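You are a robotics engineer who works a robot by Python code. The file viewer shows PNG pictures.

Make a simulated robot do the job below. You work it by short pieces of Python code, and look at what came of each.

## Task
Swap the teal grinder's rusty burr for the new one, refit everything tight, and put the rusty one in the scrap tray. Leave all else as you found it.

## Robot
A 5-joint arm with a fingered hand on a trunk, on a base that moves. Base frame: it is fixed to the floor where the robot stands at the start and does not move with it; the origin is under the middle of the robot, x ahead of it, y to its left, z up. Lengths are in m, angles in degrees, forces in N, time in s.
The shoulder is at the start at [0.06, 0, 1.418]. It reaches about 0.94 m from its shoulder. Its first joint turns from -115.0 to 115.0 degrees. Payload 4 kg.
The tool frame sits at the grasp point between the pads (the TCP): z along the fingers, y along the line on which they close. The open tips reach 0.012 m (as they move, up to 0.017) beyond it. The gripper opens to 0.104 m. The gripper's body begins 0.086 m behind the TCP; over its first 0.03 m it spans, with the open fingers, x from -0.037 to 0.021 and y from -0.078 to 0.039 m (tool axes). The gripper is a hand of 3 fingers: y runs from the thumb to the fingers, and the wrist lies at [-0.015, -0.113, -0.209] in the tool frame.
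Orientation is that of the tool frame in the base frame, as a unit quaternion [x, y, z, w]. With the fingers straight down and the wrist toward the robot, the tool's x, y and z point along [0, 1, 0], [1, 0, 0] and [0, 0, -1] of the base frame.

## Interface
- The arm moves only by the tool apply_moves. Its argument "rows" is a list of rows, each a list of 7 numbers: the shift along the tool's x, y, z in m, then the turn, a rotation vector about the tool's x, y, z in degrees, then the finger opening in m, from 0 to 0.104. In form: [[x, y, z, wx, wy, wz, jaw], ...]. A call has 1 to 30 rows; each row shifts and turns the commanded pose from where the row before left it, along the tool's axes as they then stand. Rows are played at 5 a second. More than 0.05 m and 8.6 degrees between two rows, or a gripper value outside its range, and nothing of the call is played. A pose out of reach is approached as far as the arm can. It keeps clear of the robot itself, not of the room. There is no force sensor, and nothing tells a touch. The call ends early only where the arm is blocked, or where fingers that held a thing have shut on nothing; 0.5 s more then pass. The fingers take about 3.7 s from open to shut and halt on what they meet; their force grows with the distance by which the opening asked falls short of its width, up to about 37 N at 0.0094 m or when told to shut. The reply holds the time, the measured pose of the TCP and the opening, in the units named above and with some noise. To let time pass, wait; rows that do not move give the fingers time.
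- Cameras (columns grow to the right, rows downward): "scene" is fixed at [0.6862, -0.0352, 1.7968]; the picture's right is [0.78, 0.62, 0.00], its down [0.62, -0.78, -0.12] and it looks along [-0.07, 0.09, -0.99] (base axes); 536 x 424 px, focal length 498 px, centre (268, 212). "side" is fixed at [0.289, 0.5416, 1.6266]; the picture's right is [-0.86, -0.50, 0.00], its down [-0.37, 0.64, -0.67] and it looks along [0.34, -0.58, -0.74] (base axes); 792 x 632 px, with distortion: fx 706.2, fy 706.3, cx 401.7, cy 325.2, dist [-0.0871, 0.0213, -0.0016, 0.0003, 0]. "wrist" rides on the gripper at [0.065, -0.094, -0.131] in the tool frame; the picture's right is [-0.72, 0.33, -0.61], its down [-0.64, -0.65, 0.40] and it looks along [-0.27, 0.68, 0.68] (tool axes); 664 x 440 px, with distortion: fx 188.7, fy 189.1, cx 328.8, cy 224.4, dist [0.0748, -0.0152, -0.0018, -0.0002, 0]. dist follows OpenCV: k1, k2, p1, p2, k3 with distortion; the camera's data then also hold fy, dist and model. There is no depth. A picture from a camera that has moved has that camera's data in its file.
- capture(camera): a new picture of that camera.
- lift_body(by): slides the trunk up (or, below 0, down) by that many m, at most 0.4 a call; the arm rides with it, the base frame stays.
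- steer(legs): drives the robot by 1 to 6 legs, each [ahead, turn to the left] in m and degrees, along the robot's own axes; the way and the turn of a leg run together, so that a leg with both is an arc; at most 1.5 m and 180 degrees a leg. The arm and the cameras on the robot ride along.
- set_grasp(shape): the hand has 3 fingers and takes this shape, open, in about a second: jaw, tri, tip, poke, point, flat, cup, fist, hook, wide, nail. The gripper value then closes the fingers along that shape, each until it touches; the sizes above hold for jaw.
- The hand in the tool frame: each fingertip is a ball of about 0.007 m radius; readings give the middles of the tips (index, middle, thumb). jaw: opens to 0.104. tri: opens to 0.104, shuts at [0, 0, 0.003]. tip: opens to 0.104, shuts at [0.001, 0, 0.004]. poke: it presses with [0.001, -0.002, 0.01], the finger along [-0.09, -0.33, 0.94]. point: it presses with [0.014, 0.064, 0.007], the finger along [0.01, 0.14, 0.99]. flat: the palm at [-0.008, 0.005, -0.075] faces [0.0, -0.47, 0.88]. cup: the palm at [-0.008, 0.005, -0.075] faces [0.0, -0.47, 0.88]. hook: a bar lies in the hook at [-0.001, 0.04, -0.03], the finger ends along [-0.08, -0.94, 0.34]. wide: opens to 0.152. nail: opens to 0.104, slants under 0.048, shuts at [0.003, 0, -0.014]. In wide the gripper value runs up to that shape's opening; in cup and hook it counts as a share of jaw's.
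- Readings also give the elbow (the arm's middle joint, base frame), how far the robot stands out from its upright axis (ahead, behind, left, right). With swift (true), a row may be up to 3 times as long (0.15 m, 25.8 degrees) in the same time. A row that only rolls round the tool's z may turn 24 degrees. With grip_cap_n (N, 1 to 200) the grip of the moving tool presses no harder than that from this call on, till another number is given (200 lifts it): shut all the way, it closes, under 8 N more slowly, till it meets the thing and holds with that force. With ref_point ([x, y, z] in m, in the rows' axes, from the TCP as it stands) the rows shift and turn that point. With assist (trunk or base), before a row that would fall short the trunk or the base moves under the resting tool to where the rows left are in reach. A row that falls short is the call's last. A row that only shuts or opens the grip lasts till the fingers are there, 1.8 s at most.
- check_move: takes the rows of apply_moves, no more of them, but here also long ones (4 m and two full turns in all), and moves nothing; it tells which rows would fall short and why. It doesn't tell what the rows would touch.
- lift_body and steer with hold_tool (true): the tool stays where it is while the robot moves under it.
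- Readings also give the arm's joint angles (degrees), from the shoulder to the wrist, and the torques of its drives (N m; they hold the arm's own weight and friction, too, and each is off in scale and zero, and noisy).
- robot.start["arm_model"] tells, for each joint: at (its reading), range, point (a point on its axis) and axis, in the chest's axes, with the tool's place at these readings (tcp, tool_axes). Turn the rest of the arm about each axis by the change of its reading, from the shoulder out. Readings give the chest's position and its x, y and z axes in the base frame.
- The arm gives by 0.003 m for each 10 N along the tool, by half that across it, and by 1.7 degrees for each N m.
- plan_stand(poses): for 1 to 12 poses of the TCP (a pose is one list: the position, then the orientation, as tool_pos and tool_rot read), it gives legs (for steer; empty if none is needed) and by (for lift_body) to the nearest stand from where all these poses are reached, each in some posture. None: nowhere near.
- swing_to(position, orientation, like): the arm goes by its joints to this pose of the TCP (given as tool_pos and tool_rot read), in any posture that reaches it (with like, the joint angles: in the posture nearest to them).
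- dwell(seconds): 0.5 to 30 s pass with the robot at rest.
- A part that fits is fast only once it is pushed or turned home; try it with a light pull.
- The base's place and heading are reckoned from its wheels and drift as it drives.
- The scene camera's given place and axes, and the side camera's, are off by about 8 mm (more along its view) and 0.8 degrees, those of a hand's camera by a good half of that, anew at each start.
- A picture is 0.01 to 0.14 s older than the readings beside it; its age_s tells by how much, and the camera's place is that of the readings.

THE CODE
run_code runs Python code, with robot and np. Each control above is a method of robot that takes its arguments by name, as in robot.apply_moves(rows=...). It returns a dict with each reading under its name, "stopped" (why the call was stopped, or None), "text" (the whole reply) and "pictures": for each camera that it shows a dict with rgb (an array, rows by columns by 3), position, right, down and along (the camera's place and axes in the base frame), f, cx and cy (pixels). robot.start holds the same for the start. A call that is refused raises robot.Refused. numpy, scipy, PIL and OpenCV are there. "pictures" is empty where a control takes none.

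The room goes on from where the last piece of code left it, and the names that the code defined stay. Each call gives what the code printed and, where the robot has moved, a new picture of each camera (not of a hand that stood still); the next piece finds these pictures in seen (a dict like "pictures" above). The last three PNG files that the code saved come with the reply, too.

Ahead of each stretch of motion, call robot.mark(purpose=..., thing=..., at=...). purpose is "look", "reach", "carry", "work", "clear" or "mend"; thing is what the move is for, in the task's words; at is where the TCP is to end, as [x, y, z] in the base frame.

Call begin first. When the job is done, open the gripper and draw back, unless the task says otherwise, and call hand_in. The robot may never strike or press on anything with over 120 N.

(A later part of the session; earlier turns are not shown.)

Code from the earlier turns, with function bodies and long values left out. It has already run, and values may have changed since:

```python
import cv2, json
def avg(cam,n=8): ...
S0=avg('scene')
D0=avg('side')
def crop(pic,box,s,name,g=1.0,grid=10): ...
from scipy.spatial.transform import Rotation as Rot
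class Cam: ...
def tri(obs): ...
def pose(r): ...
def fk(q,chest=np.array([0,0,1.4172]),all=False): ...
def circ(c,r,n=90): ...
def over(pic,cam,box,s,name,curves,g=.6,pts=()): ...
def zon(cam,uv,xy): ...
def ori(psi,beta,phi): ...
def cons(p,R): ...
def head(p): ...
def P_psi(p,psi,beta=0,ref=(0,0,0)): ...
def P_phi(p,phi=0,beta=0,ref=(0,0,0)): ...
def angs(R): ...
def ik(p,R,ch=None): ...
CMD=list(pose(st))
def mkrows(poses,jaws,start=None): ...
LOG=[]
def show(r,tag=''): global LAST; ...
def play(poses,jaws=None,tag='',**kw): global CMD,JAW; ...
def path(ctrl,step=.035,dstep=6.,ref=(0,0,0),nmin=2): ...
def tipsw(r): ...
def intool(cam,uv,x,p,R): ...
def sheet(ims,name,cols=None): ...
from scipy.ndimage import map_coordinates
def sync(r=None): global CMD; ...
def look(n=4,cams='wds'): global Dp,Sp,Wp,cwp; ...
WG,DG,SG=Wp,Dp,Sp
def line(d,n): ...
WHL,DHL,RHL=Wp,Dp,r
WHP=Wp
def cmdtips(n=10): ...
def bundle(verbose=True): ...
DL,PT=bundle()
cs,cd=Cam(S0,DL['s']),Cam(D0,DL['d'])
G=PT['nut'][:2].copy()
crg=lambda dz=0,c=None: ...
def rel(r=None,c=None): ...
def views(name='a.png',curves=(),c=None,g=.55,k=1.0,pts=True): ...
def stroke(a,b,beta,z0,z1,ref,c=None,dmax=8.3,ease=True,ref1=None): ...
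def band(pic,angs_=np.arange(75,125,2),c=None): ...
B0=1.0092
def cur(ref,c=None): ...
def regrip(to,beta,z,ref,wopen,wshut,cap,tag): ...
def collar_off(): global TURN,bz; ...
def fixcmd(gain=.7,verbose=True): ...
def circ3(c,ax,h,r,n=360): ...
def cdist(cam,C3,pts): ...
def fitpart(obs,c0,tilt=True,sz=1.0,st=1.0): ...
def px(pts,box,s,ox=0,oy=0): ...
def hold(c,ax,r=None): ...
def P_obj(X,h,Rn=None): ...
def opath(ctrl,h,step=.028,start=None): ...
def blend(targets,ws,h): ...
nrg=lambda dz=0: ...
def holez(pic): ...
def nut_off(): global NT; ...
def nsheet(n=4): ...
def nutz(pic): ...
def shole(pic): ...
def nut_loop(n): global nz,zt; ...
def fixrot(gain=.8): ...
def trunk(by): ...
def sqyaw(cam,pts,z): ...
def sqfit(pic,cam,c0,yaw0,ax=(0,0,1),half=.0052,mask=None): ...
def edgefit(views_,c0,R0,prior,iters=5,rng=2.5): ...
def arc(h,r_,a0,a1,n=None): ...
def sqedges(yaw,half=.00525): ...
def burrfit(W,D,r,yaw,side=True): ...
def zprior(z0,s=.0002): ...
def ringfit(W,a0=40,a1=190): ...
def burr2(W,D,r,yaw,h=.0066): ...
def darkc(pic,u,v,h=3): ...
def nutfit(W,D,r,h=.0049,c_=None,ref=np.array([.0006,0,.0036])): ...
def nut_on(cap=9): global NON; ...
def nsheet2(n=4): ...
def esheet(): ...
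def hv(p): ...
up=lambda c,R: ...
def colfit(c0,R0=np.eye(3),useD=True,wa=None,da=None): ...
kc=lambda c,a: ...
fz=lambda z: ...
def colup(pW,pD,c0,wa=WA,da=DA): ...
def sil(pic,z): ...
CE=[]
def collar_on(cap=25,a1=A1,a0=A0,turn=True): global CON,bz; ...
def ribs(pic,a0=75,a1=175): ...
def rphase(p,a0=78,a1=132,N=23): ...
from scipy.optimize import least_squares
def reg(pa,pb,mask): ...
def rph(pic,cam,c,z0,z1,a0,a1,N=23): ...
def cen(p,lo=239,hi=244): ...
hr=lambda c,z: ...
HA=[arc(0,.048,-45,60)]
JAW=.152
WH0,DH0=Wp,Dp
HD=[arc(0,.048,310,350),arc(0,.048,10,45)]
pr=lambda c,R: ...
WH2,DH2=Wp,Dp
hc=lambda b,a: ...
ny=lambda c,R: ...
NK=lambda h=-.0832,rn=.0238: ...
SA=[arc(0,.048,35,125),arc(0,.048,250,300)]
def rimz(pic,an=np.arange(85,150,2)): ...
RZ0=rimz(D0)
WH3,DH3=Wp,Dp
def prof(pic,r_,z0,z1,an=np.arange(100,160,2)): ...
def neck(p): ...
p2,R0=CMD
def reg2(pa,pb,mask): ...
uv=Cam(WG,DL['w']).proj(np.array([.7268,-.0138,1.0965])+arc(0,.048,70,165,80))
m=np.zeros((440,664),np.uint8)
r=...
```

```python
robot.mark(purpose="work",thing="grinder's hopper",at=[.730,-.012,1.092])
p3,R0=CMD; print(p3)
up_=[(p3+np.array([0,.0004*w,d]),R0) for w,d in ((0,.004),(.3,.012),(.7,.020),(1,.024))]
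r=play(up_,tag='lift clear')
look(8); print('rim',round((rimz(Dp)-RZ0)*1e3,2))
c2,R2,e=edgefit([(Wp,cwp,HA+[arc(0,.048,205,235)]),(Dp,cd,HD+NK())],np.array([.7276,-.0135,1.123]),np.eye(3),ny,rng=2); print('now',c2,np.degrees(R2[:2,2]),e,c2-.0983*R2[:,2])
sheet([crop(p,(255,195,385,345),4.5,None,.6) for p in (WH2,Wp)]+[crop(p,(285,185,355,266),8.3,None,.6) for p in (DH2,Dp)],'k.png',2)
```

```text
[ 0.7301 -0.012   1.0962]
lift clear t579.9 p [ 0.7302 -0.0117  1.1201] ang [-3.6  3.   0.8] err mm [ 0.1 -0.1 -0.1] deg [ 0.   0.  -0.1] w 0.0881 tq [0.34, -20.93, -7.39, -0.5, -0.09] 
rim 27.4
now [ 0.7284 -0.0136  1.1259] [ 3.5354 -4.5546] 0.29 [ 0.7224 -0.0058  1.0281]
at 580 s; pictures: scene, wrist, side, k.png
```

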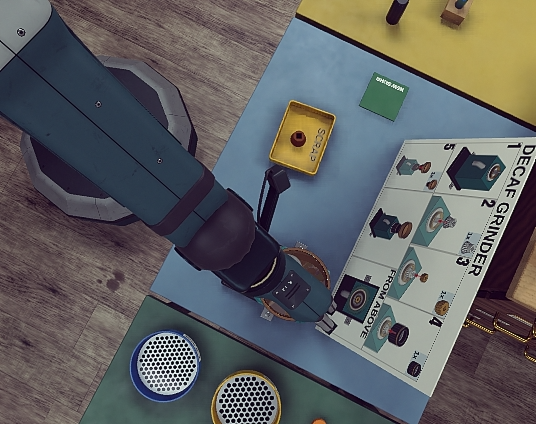

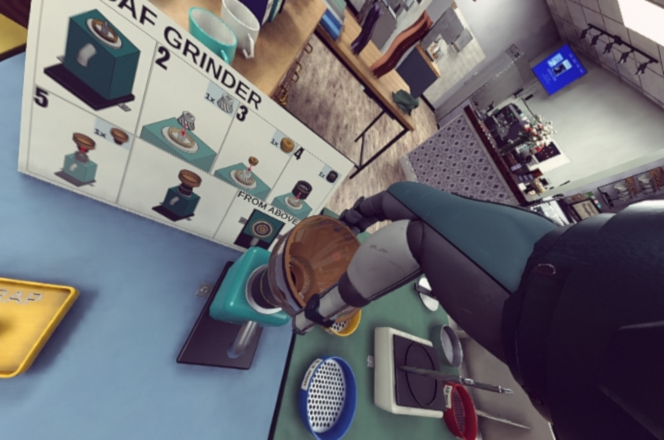

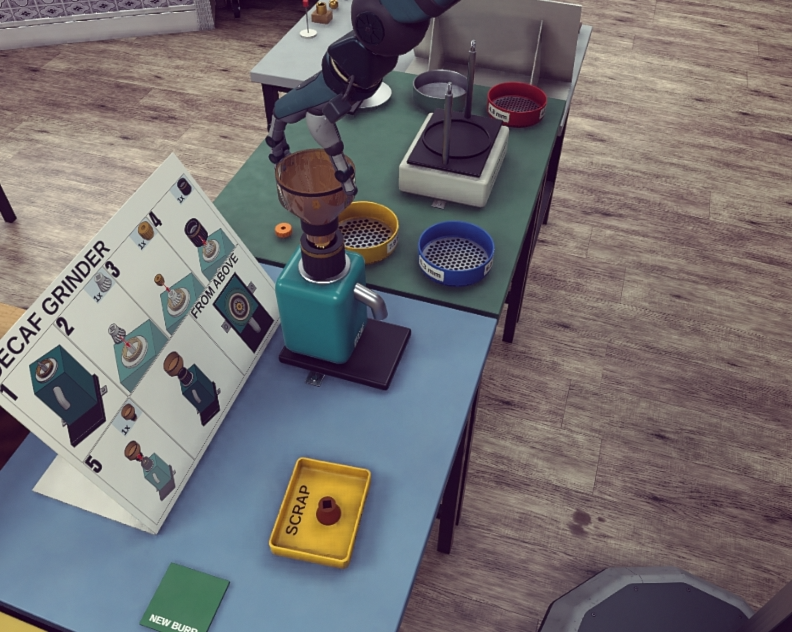

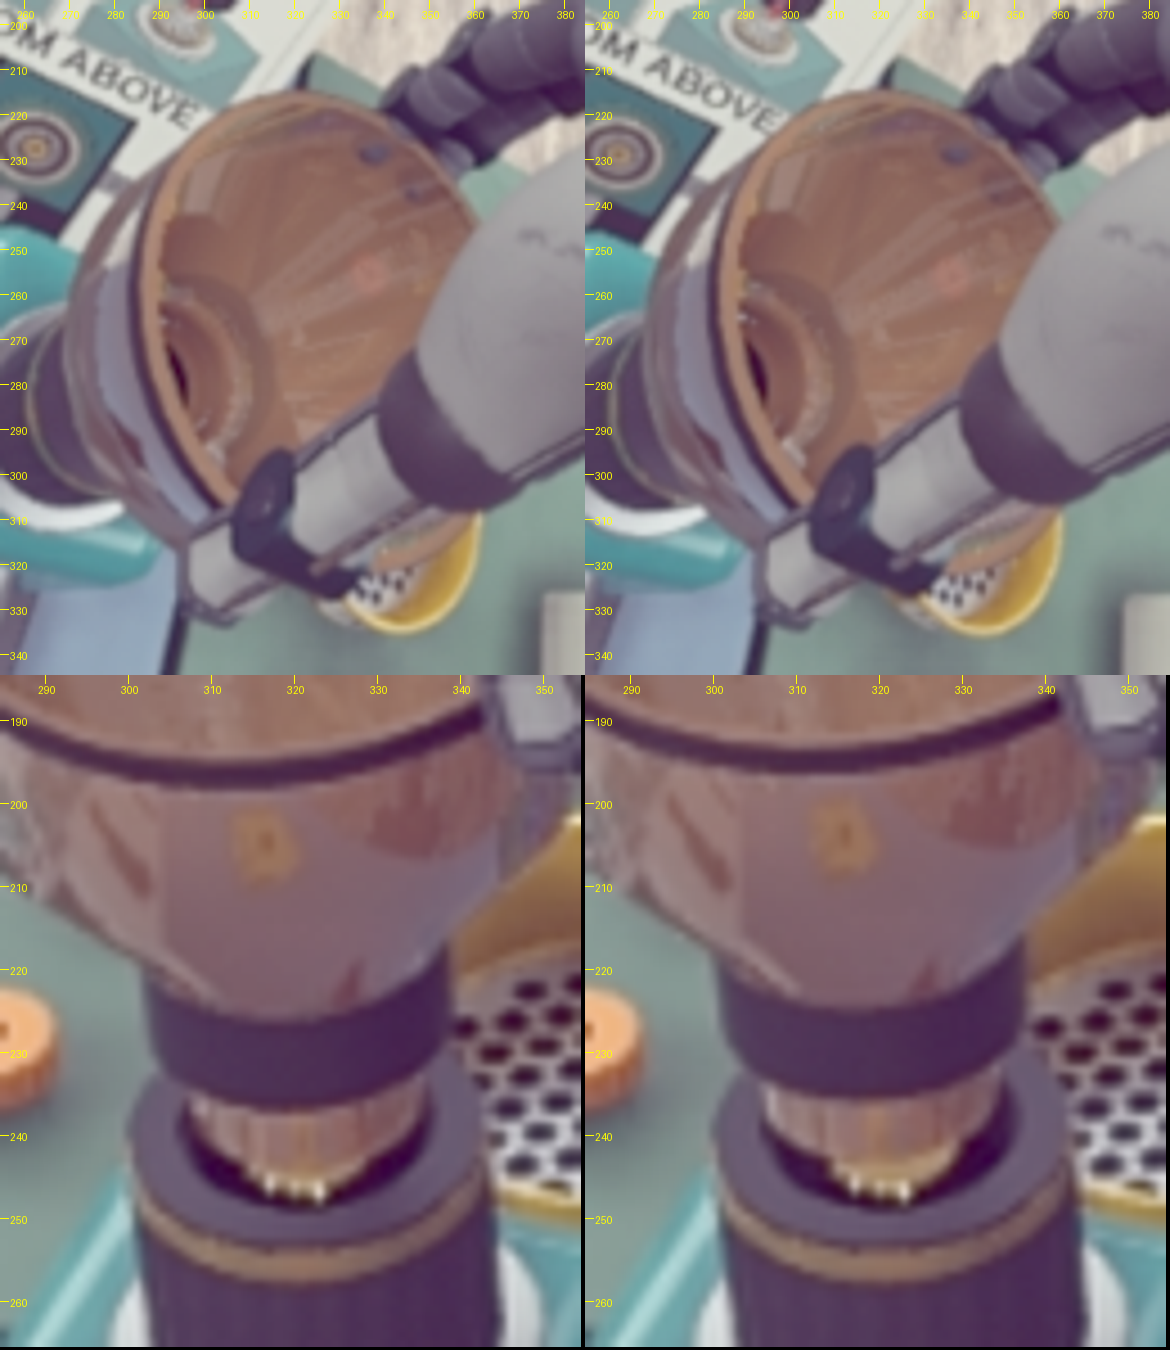

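```python
p4,R0=CMD
r=play([(p4+np.array([-.0003,0,-d]),R0) for d in (.004,.010,.015,.020,.025,.029,.033)],tag='hopper in')
look(4); print('rim',round((rimz(Dp)-RZ0)*1e3,2),neck(Dp))
if rimz(Dp)-RZ0<.002 and not r['stopped']:
    r=play([(p4+np.array([-.0003,0,-d]),R0) for d in (.037,.041,.044,.046)],tag='press hopper'); print(r['fingertips'])
    look(8); print('rim',round((rimz(Dp)-RZ0)*1e3,2),neck(Dp),neck(D0))
sheet([crop(p,(270,150,370,266),5.8,None,.6) for p in (D0,Dp)]+[crop(p,(295,228,350,262),10.5,None,.5) for p in (D0,Dp)],'k.png',2)
```

```text
hopper in t581.6 p [ 0.7308 -0.0136  1.1058] ang [-3.8  2.5  0.9] err mm [ 1.  -2.  18.6] deg [ 0.1 -0.6 -0.3] w 0.0926 tq [-4.39, -1.14, 4.26, 2.68, -0.15] 
rim 22.62 (np.float64(1.02724), np.float64(1.0169))
at 582 s; pictures: scene, wrist, side, k.png
```

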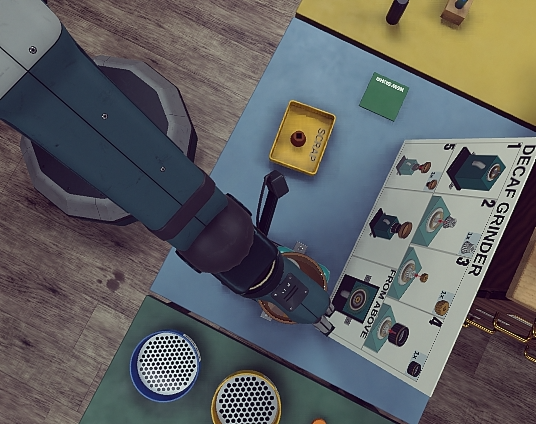

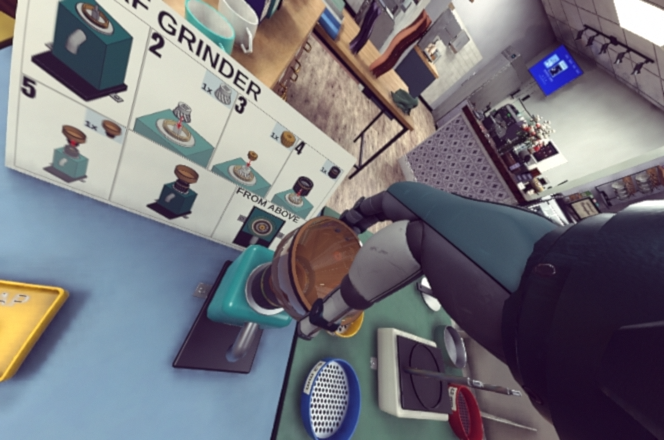

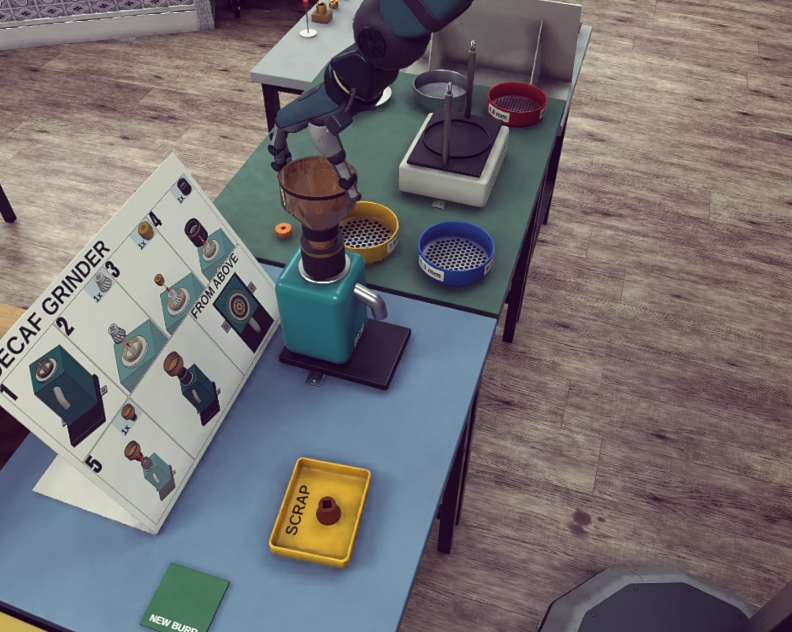

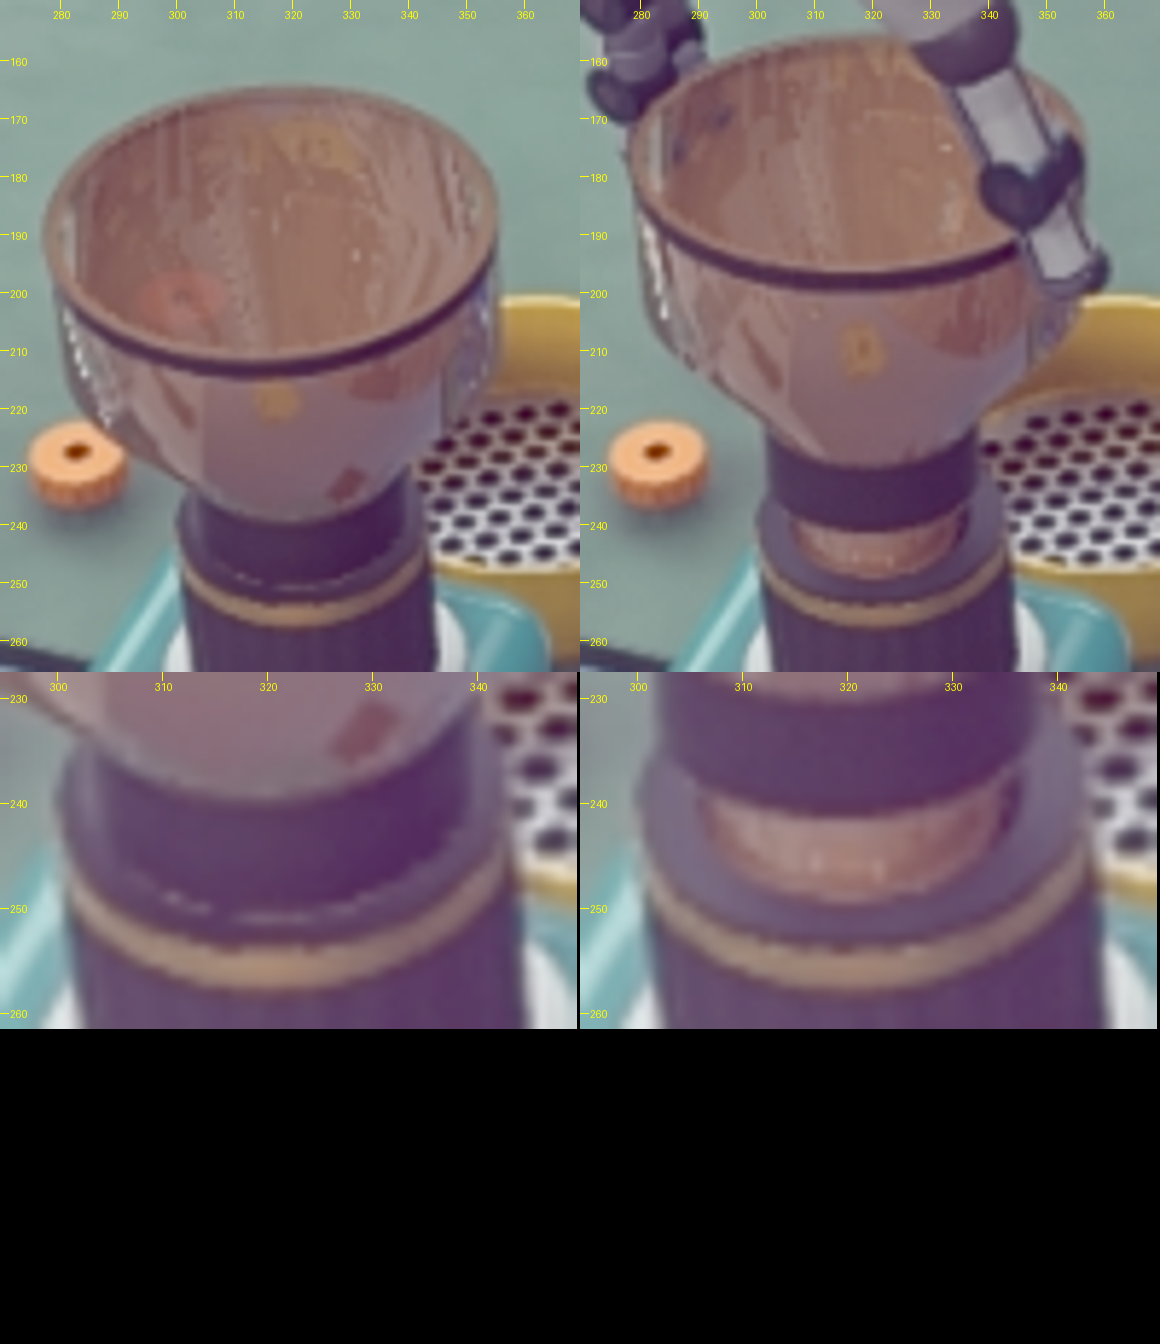

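```python
robot.mark(purpose="mend",thing="grinder's hopper",at=[.730,-.012,1.112])
WJ,DJ=Wp,Dp
p5,R0=CMD
r=play([(p5+np.array([0,0,d]),R0) for d in (.007,.015,.021,.025)],tag='back off'); print(r['fingertips'])
look(10); WH4,DH4,SH4=Wp,Dp,Sp; print('rim',round((rimz(Dp)-RZ0)*1e3,2),'collar',rphase(Dp),round((band(Dp)-B0)*1e3,2))
sheet([crop(p,(255,195,385,345),4.5,None,.6) for p in (WH2,WJ,Wp)]+[crop(p,(270,140,370,266),5.8,None,.6) for p in (DH2,DJ,Dp)],'k.png',3)
```

```text
back off t582.8 p [ 0.7307 -0.0105  1.1113] ang [-3.5  3.   0.8] err mm [ 0.9  1.1 -0.9] deg [0.  0.  0.1] w 0.0931 tq [0.21, -22.16, -6.98, -0.56, -0.08] 
[[0.0062, 0.0476, 0.004], [-0.0113, 0.0481, 0.0044], [-0.0029, -0.0557, 0.0031]]
rim 20.45 collar (np.float64(2.542640725332007), np.float64(24.329189834026078)) 0.0
at 583 s; pictures: scene, wrist, side, k.png
```

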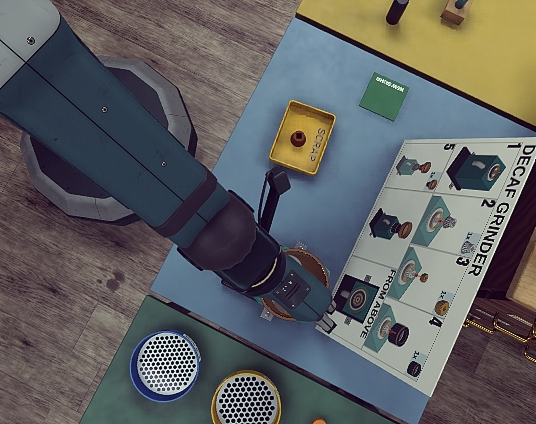

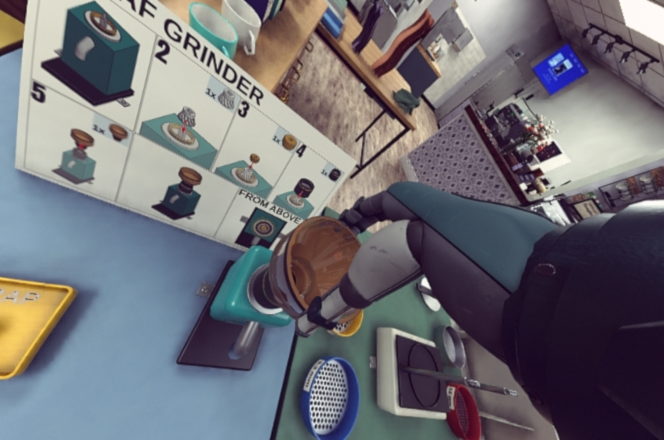

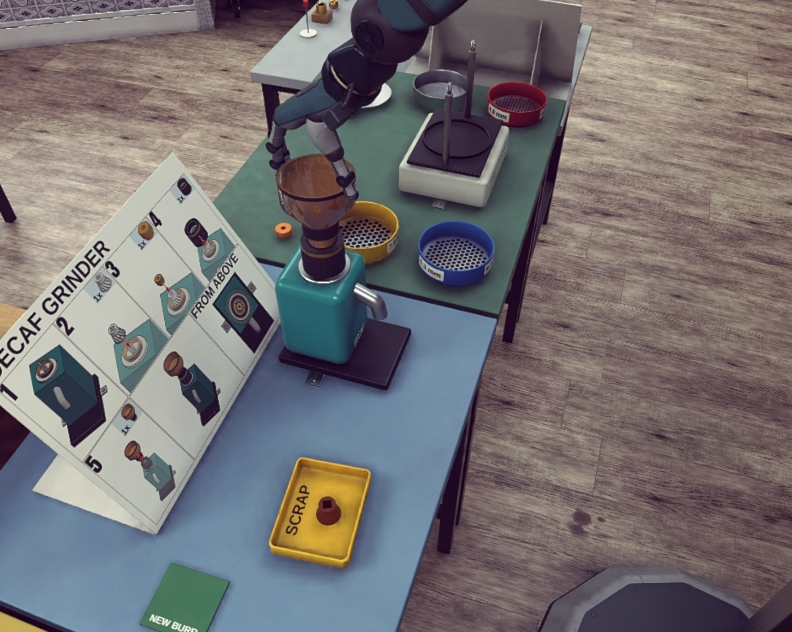

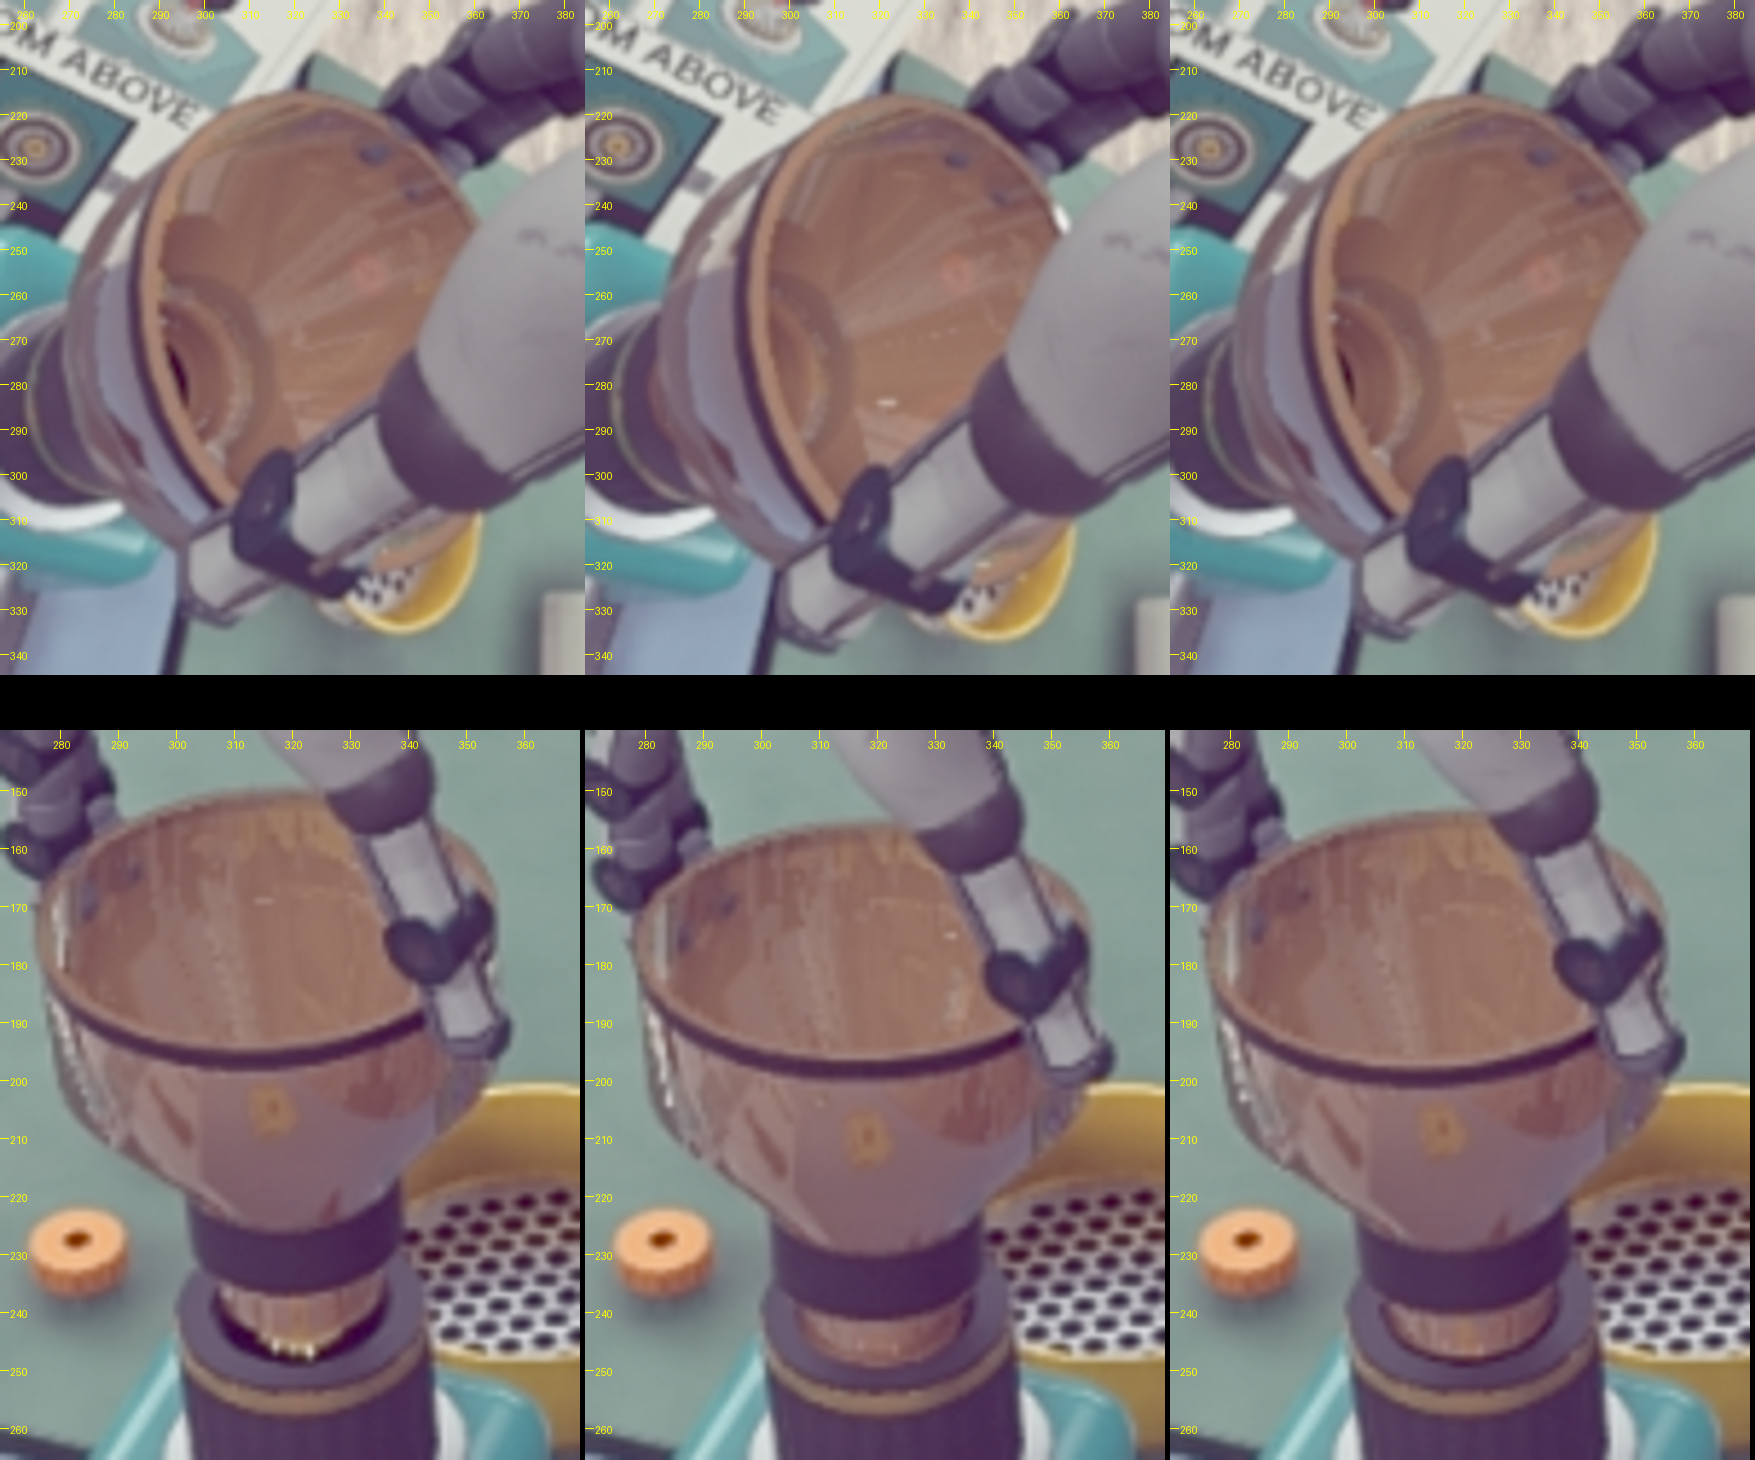

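```python
def patch(r_,z0,z1,a0,a1,da):
    a=np.radians(np.arange(a0,a1,da)); zs=np.arange(z0,z1,.0005)
    return np.stack(np.broadcast_arrays(r_*np.cos(a)[:,None],r_*np.sin(a)[:,None],zs[None]-.9987),-1)
PT=[patch(.0238,1.0295,1.037,65,190,4),patch(.048,1.090,1.1005,50,155,2),patch(.048,1.093,1.101,305,340,2),patch(.048,1.093,1.101,12,30,2)]
def samp(im,x):
    R=Rot.from_rotvec([-x[4],x[3],0]).as_matrix(); out=[]
    for P_ in PT:
        uv=cd.proj(np.r_[G,.9987]+x[:3]+P_@R.T); v=map_coordinates(im,[uv[...,1]-120,uv[...,0]-250],order=3,prefilter=False)
        v=v-v.mean(1,keepdims=True); out.append((v/np.sqrt((v**2).mean(1,keepdims=True)+4)).ravel())
    return np.concatenate(out)
def prep(p):
    a=p['rgb'].astype(float)[120:290,250:390]; return cv2.GaussianBlur(a[...,1],(0,0),.5)
T0=samp(prep(D0),np.zeros(5))
def hpose(p,dz):
    im=prep(p); o=least_squares(lambda x:np.r_[samp(im,x)-T0,(x[2]-dz)/1e-6],[0,0,dz,0,0],x_scale=[1e-3]*3+[.01]*2,loss='soft_l1',f_scale=.3)
    x=o.x; return 'bottom',np.round(x[:2]*1e3,1),'top',np.round((x[:2]+.0983*x[3:])*1e3,1),'tilt',np.round(np.degrees(x[3:]),1),round(float(np.std(o.fun)),2)
print('DG',*hpose(DG,0)); print('pressed',*hpose(DH3,0)); print('hover1',*hpose(DH2,.022)); print('jam',*hpose(DJ,.0145)); print('now',*hpose(DH4,.0183),CMD[0])
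print('now+1',*hpose(DH4,.0193))
print('scene orig',edgefit([(S0,cs,SA)],np.array([*G,1.097]),np.eye(3),fz(1.097),rng=2)[::2],'now',edgefit([(Sp,cs,SA)],np.array([*G,1.1155]),np.eye(3),fz(1.1155),rng=2)[::2])
```

```text
DG bottom [ 0.1 -0.2] top [-2.6 -0.7] tilt [-1.6 -0.3] 0.44
pressed bottom [-0.3 -0.3] top [ 0.3 -0.6] tilt [ 0.4 -0.1] 0.5
hover1 bottom [-0.5  0.4] top [ 0.7 -2.2] tilt [ 0.7 -1.5] 0.55
jam bottom [ 0.2 -5.7] top [-0.9  1. ] tilt [-0.6  3.9] 0.98
now bottom [-0.8  3.6] top [ 0.1 -0.6] tilt [ 0.5 -2.4] 0.55 [ 0.7298 -0.0116  1.1122]
now+1 bottom [-1.7  4.5] top [-0.7  0.4] tilt [ 0.6 -2.4] 0.55
scene orig (array([ 0.7241, -0.0142,  1.097 ]), 0.35) now (array([ 0.7231, -0.0141,  1.1155]), 0.69)
at 583 s; pictures: none, as the robot has not moved
```

```python
def holdc(b,ax): ax=np.array(ax,float); return dict(c=CMD[1].T@(np.array(b)-CMD[0]),a=CMD[1].T@ax/np.linalg.norm(ax))
HH=holdc([G[0]-.0008,G[1]+.0032,.9987+.0183],[.008,-.037,1])
X=np.r_[G,.9987+.0172]
ps=blend([X+[0,0,.0006],X],[.55,1],HH)
r=play(ps,tag='right hopper'); print(CMD[0])
look(10); DH5=Dp
print('now',*hpose(Dp,.0172))
print('scene',edgefit([(Sp,cs,SA)],np.array([*G,1.1142]),np.eye(3),fz(1.1142),rng=2)[::2])
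sheet([crop(p,(295,222,350,262),11,None,.5) for p in (DH2,DH4,Dp)],'k.png',3)
```

```text
right hopper t583.7 p [ 0.73   -0.0106  1.1118] ang [-0.3  2.3 -1.3] err mm [0.3 0.5 0.7] deg [ 0.  -0.2 -0.1] w 0.0931 tq [0.5, -20.89, -7.36, -0.58, -0.15] 
[ 0.7297 -0.0111  1.1111]
now bottom [-0.4 -1.4] top [-0.2 -1.2] tilt [0.1 0.1] 0.56
scene (array([ 0.7251, -0.0151,  1.1142]), 0.56)
at 584 s; pictures: scene, wrist, side, k.png
```

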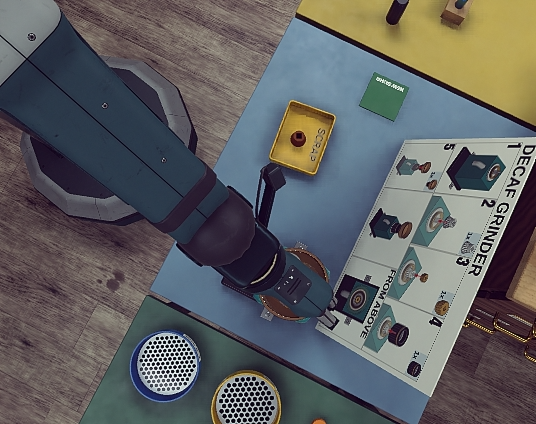

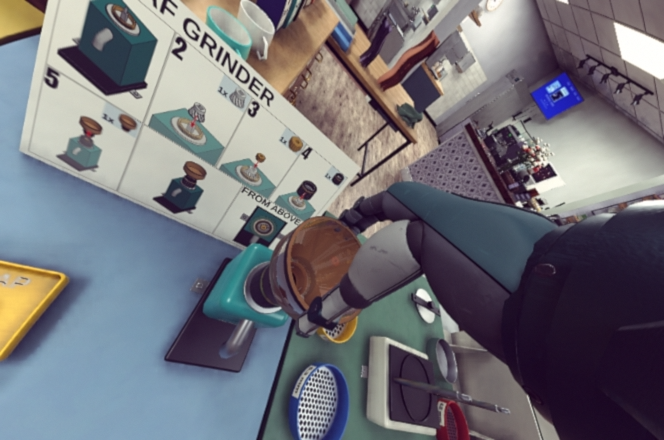

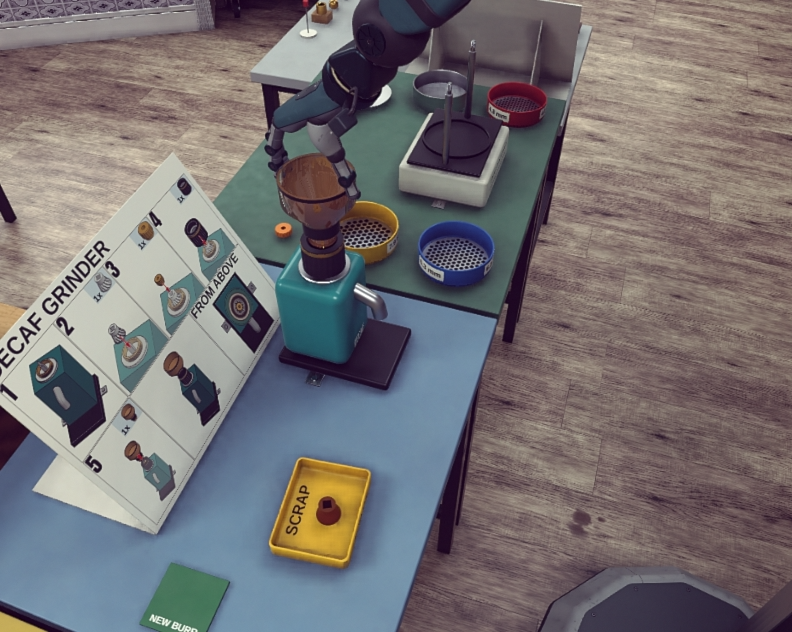

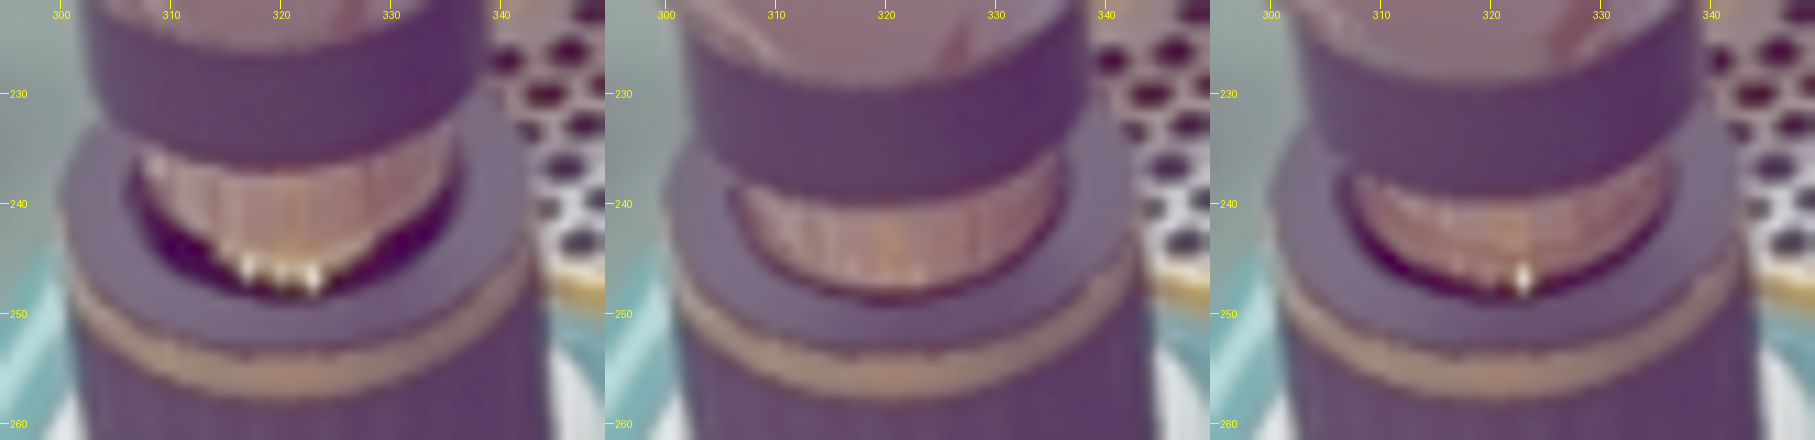

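```python
robot.mark(purpose="work",thing="grinder's hopper",at=[.730,-.011,1.092])
p6,R0=CMD; off=np.array([.0005,.0008,0])
r=play([(p6+off+[0,0,-d],R0) for d in (.0005,.002,.004,.0065)],tag='enter')
look(6); h=rimz(Dp)-RZ0; print('rim',round(h*1e3,2),*hpose(Dp,.0107))
if r['joint torques'][1]<-19.8 and h<.0135:
    r=play([(p6+off+[0,0,-d],R0) for d in (.010,.0145,.018,.021)],tag='home')
    look(6); h=rimz(Dp)-RZ0; print('rim',round(h*1e3,2),neck(Dp),*hpose(Dp,0))
    if abs(h)<.002:
        r=play([(p6+off+[0,0,-d],R0) for d in (.025,.030,.034,.036)],tag='press hopper'); print(r['fingertips'])
        look(8); print('rim',round((rimz(Dp)-RZ0)*1e3,2),neck(Dp),neck(D0),*hpose(Dp,0))
sheet([crop(p,(270,150,370,266),5.8,None,.6) for p in (D0,Dp)],'k.png',2)
```

```text
enter t585.1 p [ 0.7298 -0.0111  1.1039] ang [-0.3  2.1 -1.3] err mm [-0.4 -0.8 -0.7] deg [ 0.  -0.3 -0.1] w 0.0931 tq [0.42, -21.42, -6.7, -0.36, -0.08] 
rim 9.93 bottom [-0.7  0.9] top [-0.2  1. ] tilt [0.3 0.1] 0.56
home t586.0 p [ 0.7304 -0.0113  1.0924] ang [-0.3  2.  -1.4] err mm [ 0.2 -1.   2.3] deg [-0.1 -0.4 -0.1] w 0.0931 tq [0.31, -17.91, -5.61, -0.1, -0.13] 
rim -0.22 (np.float64(1.03292), np.float64(1.0135)) bottom [-0.8 -0. ] top [-0.4  0.1] tilt [0.2 0.1] 0.54
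press hopper t587.0 p [ 0.7314 -0.0093  1.0916] ang [-0.3  1.6 -1.3] err mm [ 1.2  1.  16.5] deg [ 0.  -0.8 -0.1] w 0.0919 tq [1.68, -3.01, 1.72, 1.66, -0.38] 
[[0.0059, 0.0466, 0.0044], [-0.0105, 0.0477, 0.0043], [-0.0034, -0.0572, 0.0022]]
rim -0.25 (np.float64(1.03291), np.float64(1.0135)) (np.float64(1.03331), np.float64(1.0137)) bottom [-0.4  0.2] top [-0.4  0.1] tilt [-0.  -0.1] 0.54
at 587 s; pictures: scene, wrist, side, k.png
```

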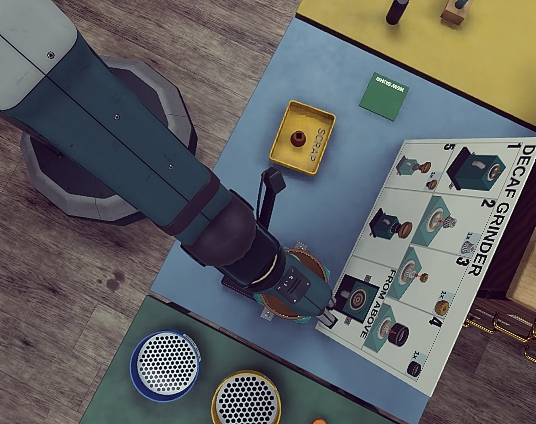

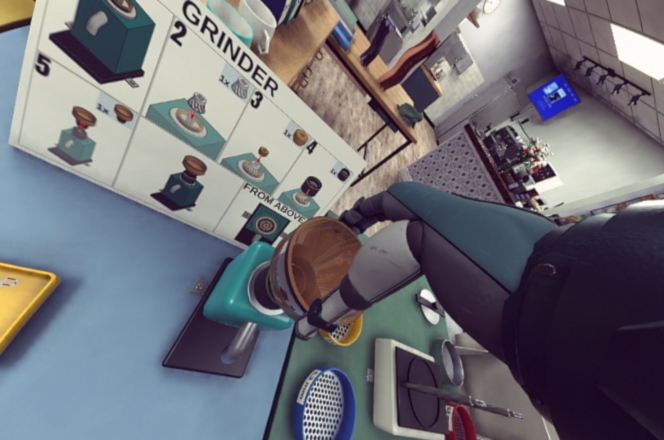

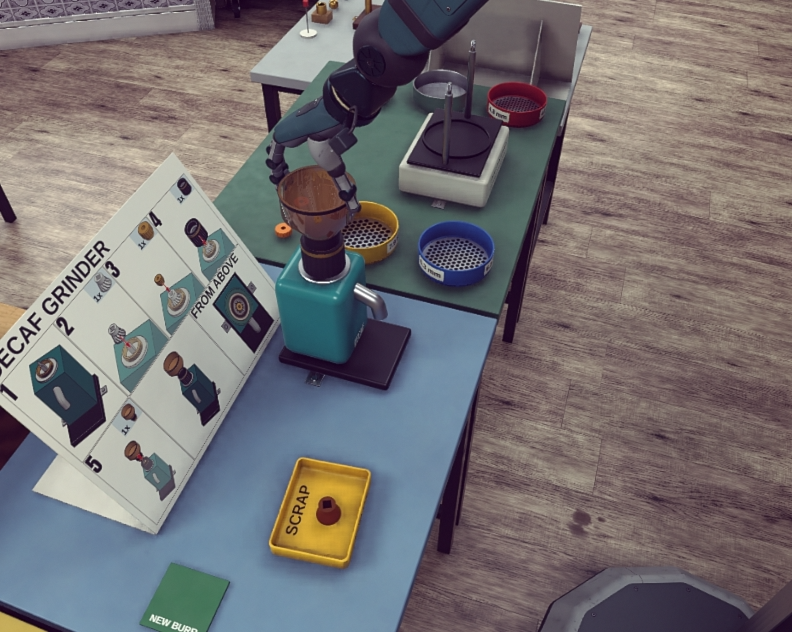

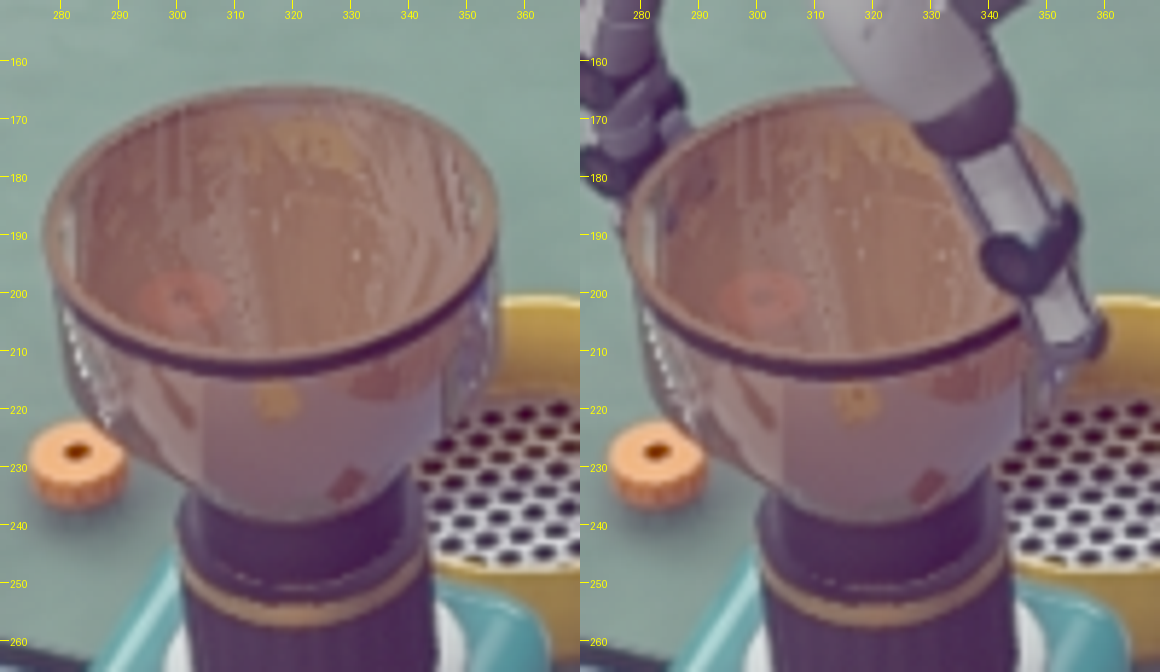

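```python
print(robot.start['tool_pos'])
END=[.54,-.01,1.17]
robot.mark(purpose="clear",thing="grinder's hopper",at=END)
r=play([(p6+off+[0,0,-d],R0) for d in (.030,.024,.0205)],tag='ease off')
r=play([CMD],.125,'open'); print(r['fingertips']); fixrot()
ps=path([[CMD[0][0],CMD[0][1],1.125,2,-1],[.72,-.011,1.165,1,0],[*END,0,0]],step=.035)
print(np.round([p[0] for p in ps],3))
t=robot.check_move(rows=mkrows(ps,[JAW]*len(ps)))['text']; print(t); assert t.startswith('every')
r=play(ps,tag='draw back')
look(10); print('rim',round((rimz(Dp)-RZ0)*1e3,2),neck(Dp),neck(D0),*hpose(Dp,0)); print('collar',rphase(Dp),rphase(D0),round((band(Dp)-B0)*1e3,2),round((band(D0)-B0)*1e3,2))
sheet([crop(p,(260,150,400,300),5,None,.6) for p in (D0,Dp)],'k.png',2)
sheet([crop(p,(0,0,792,632),1.15,None,.8,0) for p in (D0,Dp)],'a.png',2)
sheet([crop(p,(0,0,536,424),1.7,None,.8,0) for p in (S0,Sp)],'b.png',2)
```

```text
[0.3086, -0.1409, 0.9562]
ease off t587.8 p [ 0.7308 -0.0105  1.0928] ang [-0.2  1.9 -1.3] err mm [ 0.6 -0.2  2.2] deg [ 0.  -0.5  0.1] w 0.0924 tq [-0.34, -18.29, -5.02, 0.17, -0.08] 
open t589.2 p [ 0.7311 -0.0107  1.0898] ang [-0.3  2.2 -1.1] err mm [ 0.9 -0.4 -0.8] deg [ 0.3 -0.2 -0. ] w 0.1257 tq [0.62, -21.09, -6.88, -0.52, -0.12] 
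[[0.006, 0.0692, -0.0032], [-0.0108, 0.0692, -0.001], [-0.0001, -0.0701, -0.0038]]
[[ 0.73  -0.01   1.103]
 [ 0.728 -0.01   1.128]
 [ 0.715 -0.011  1.153]
 [ 0.685 -0.011  1.16 ]
 [ 0.654 -0.011  1.164]
 [ 0.624 -0.01   1.166]
 [ 0.593 -0.01   1.168]
 [ 0.566 -0.01   1.169]
 [ 0.549 -0.01   1.17 ]
 [ 0.54  -0.01   1.17 ]]
every row is in reach
fingertips at the last pose, as now bent (base frame): [[0.609, -0.007, 1.173], [0.608, -0.024, 1.171], [0.47, -0.006, 1.173]]
draw back t591.6 p [ 0.5418 -0.0101  1.1684] ang [-2.8 -0.1 -0.1] err mm [ 1.8 -0.1 -1.6] deg [-0.1 -0.1  0.2] w 0.1256 tq [0.69, -14.23, -5.47, -0.52, -0.13] 
rim -0.38 (np.float64(1.03276), np.float64(1.0133)) (np.float64(1.03331), np.float64(1.0137)) bottom [-0.4  0.3] top [-0.3  0.3] tilt [0. 0.] 0.07
collar (np.float64(2.2800222499460623), np.float64(23.444769103389046)) (np.float64(2.1686062961568346), np.float64(19.235732023329376)) -0.06 -0.07
at 592 s; pictures: scene, wrist, side, k.png, a.png, b.png
```

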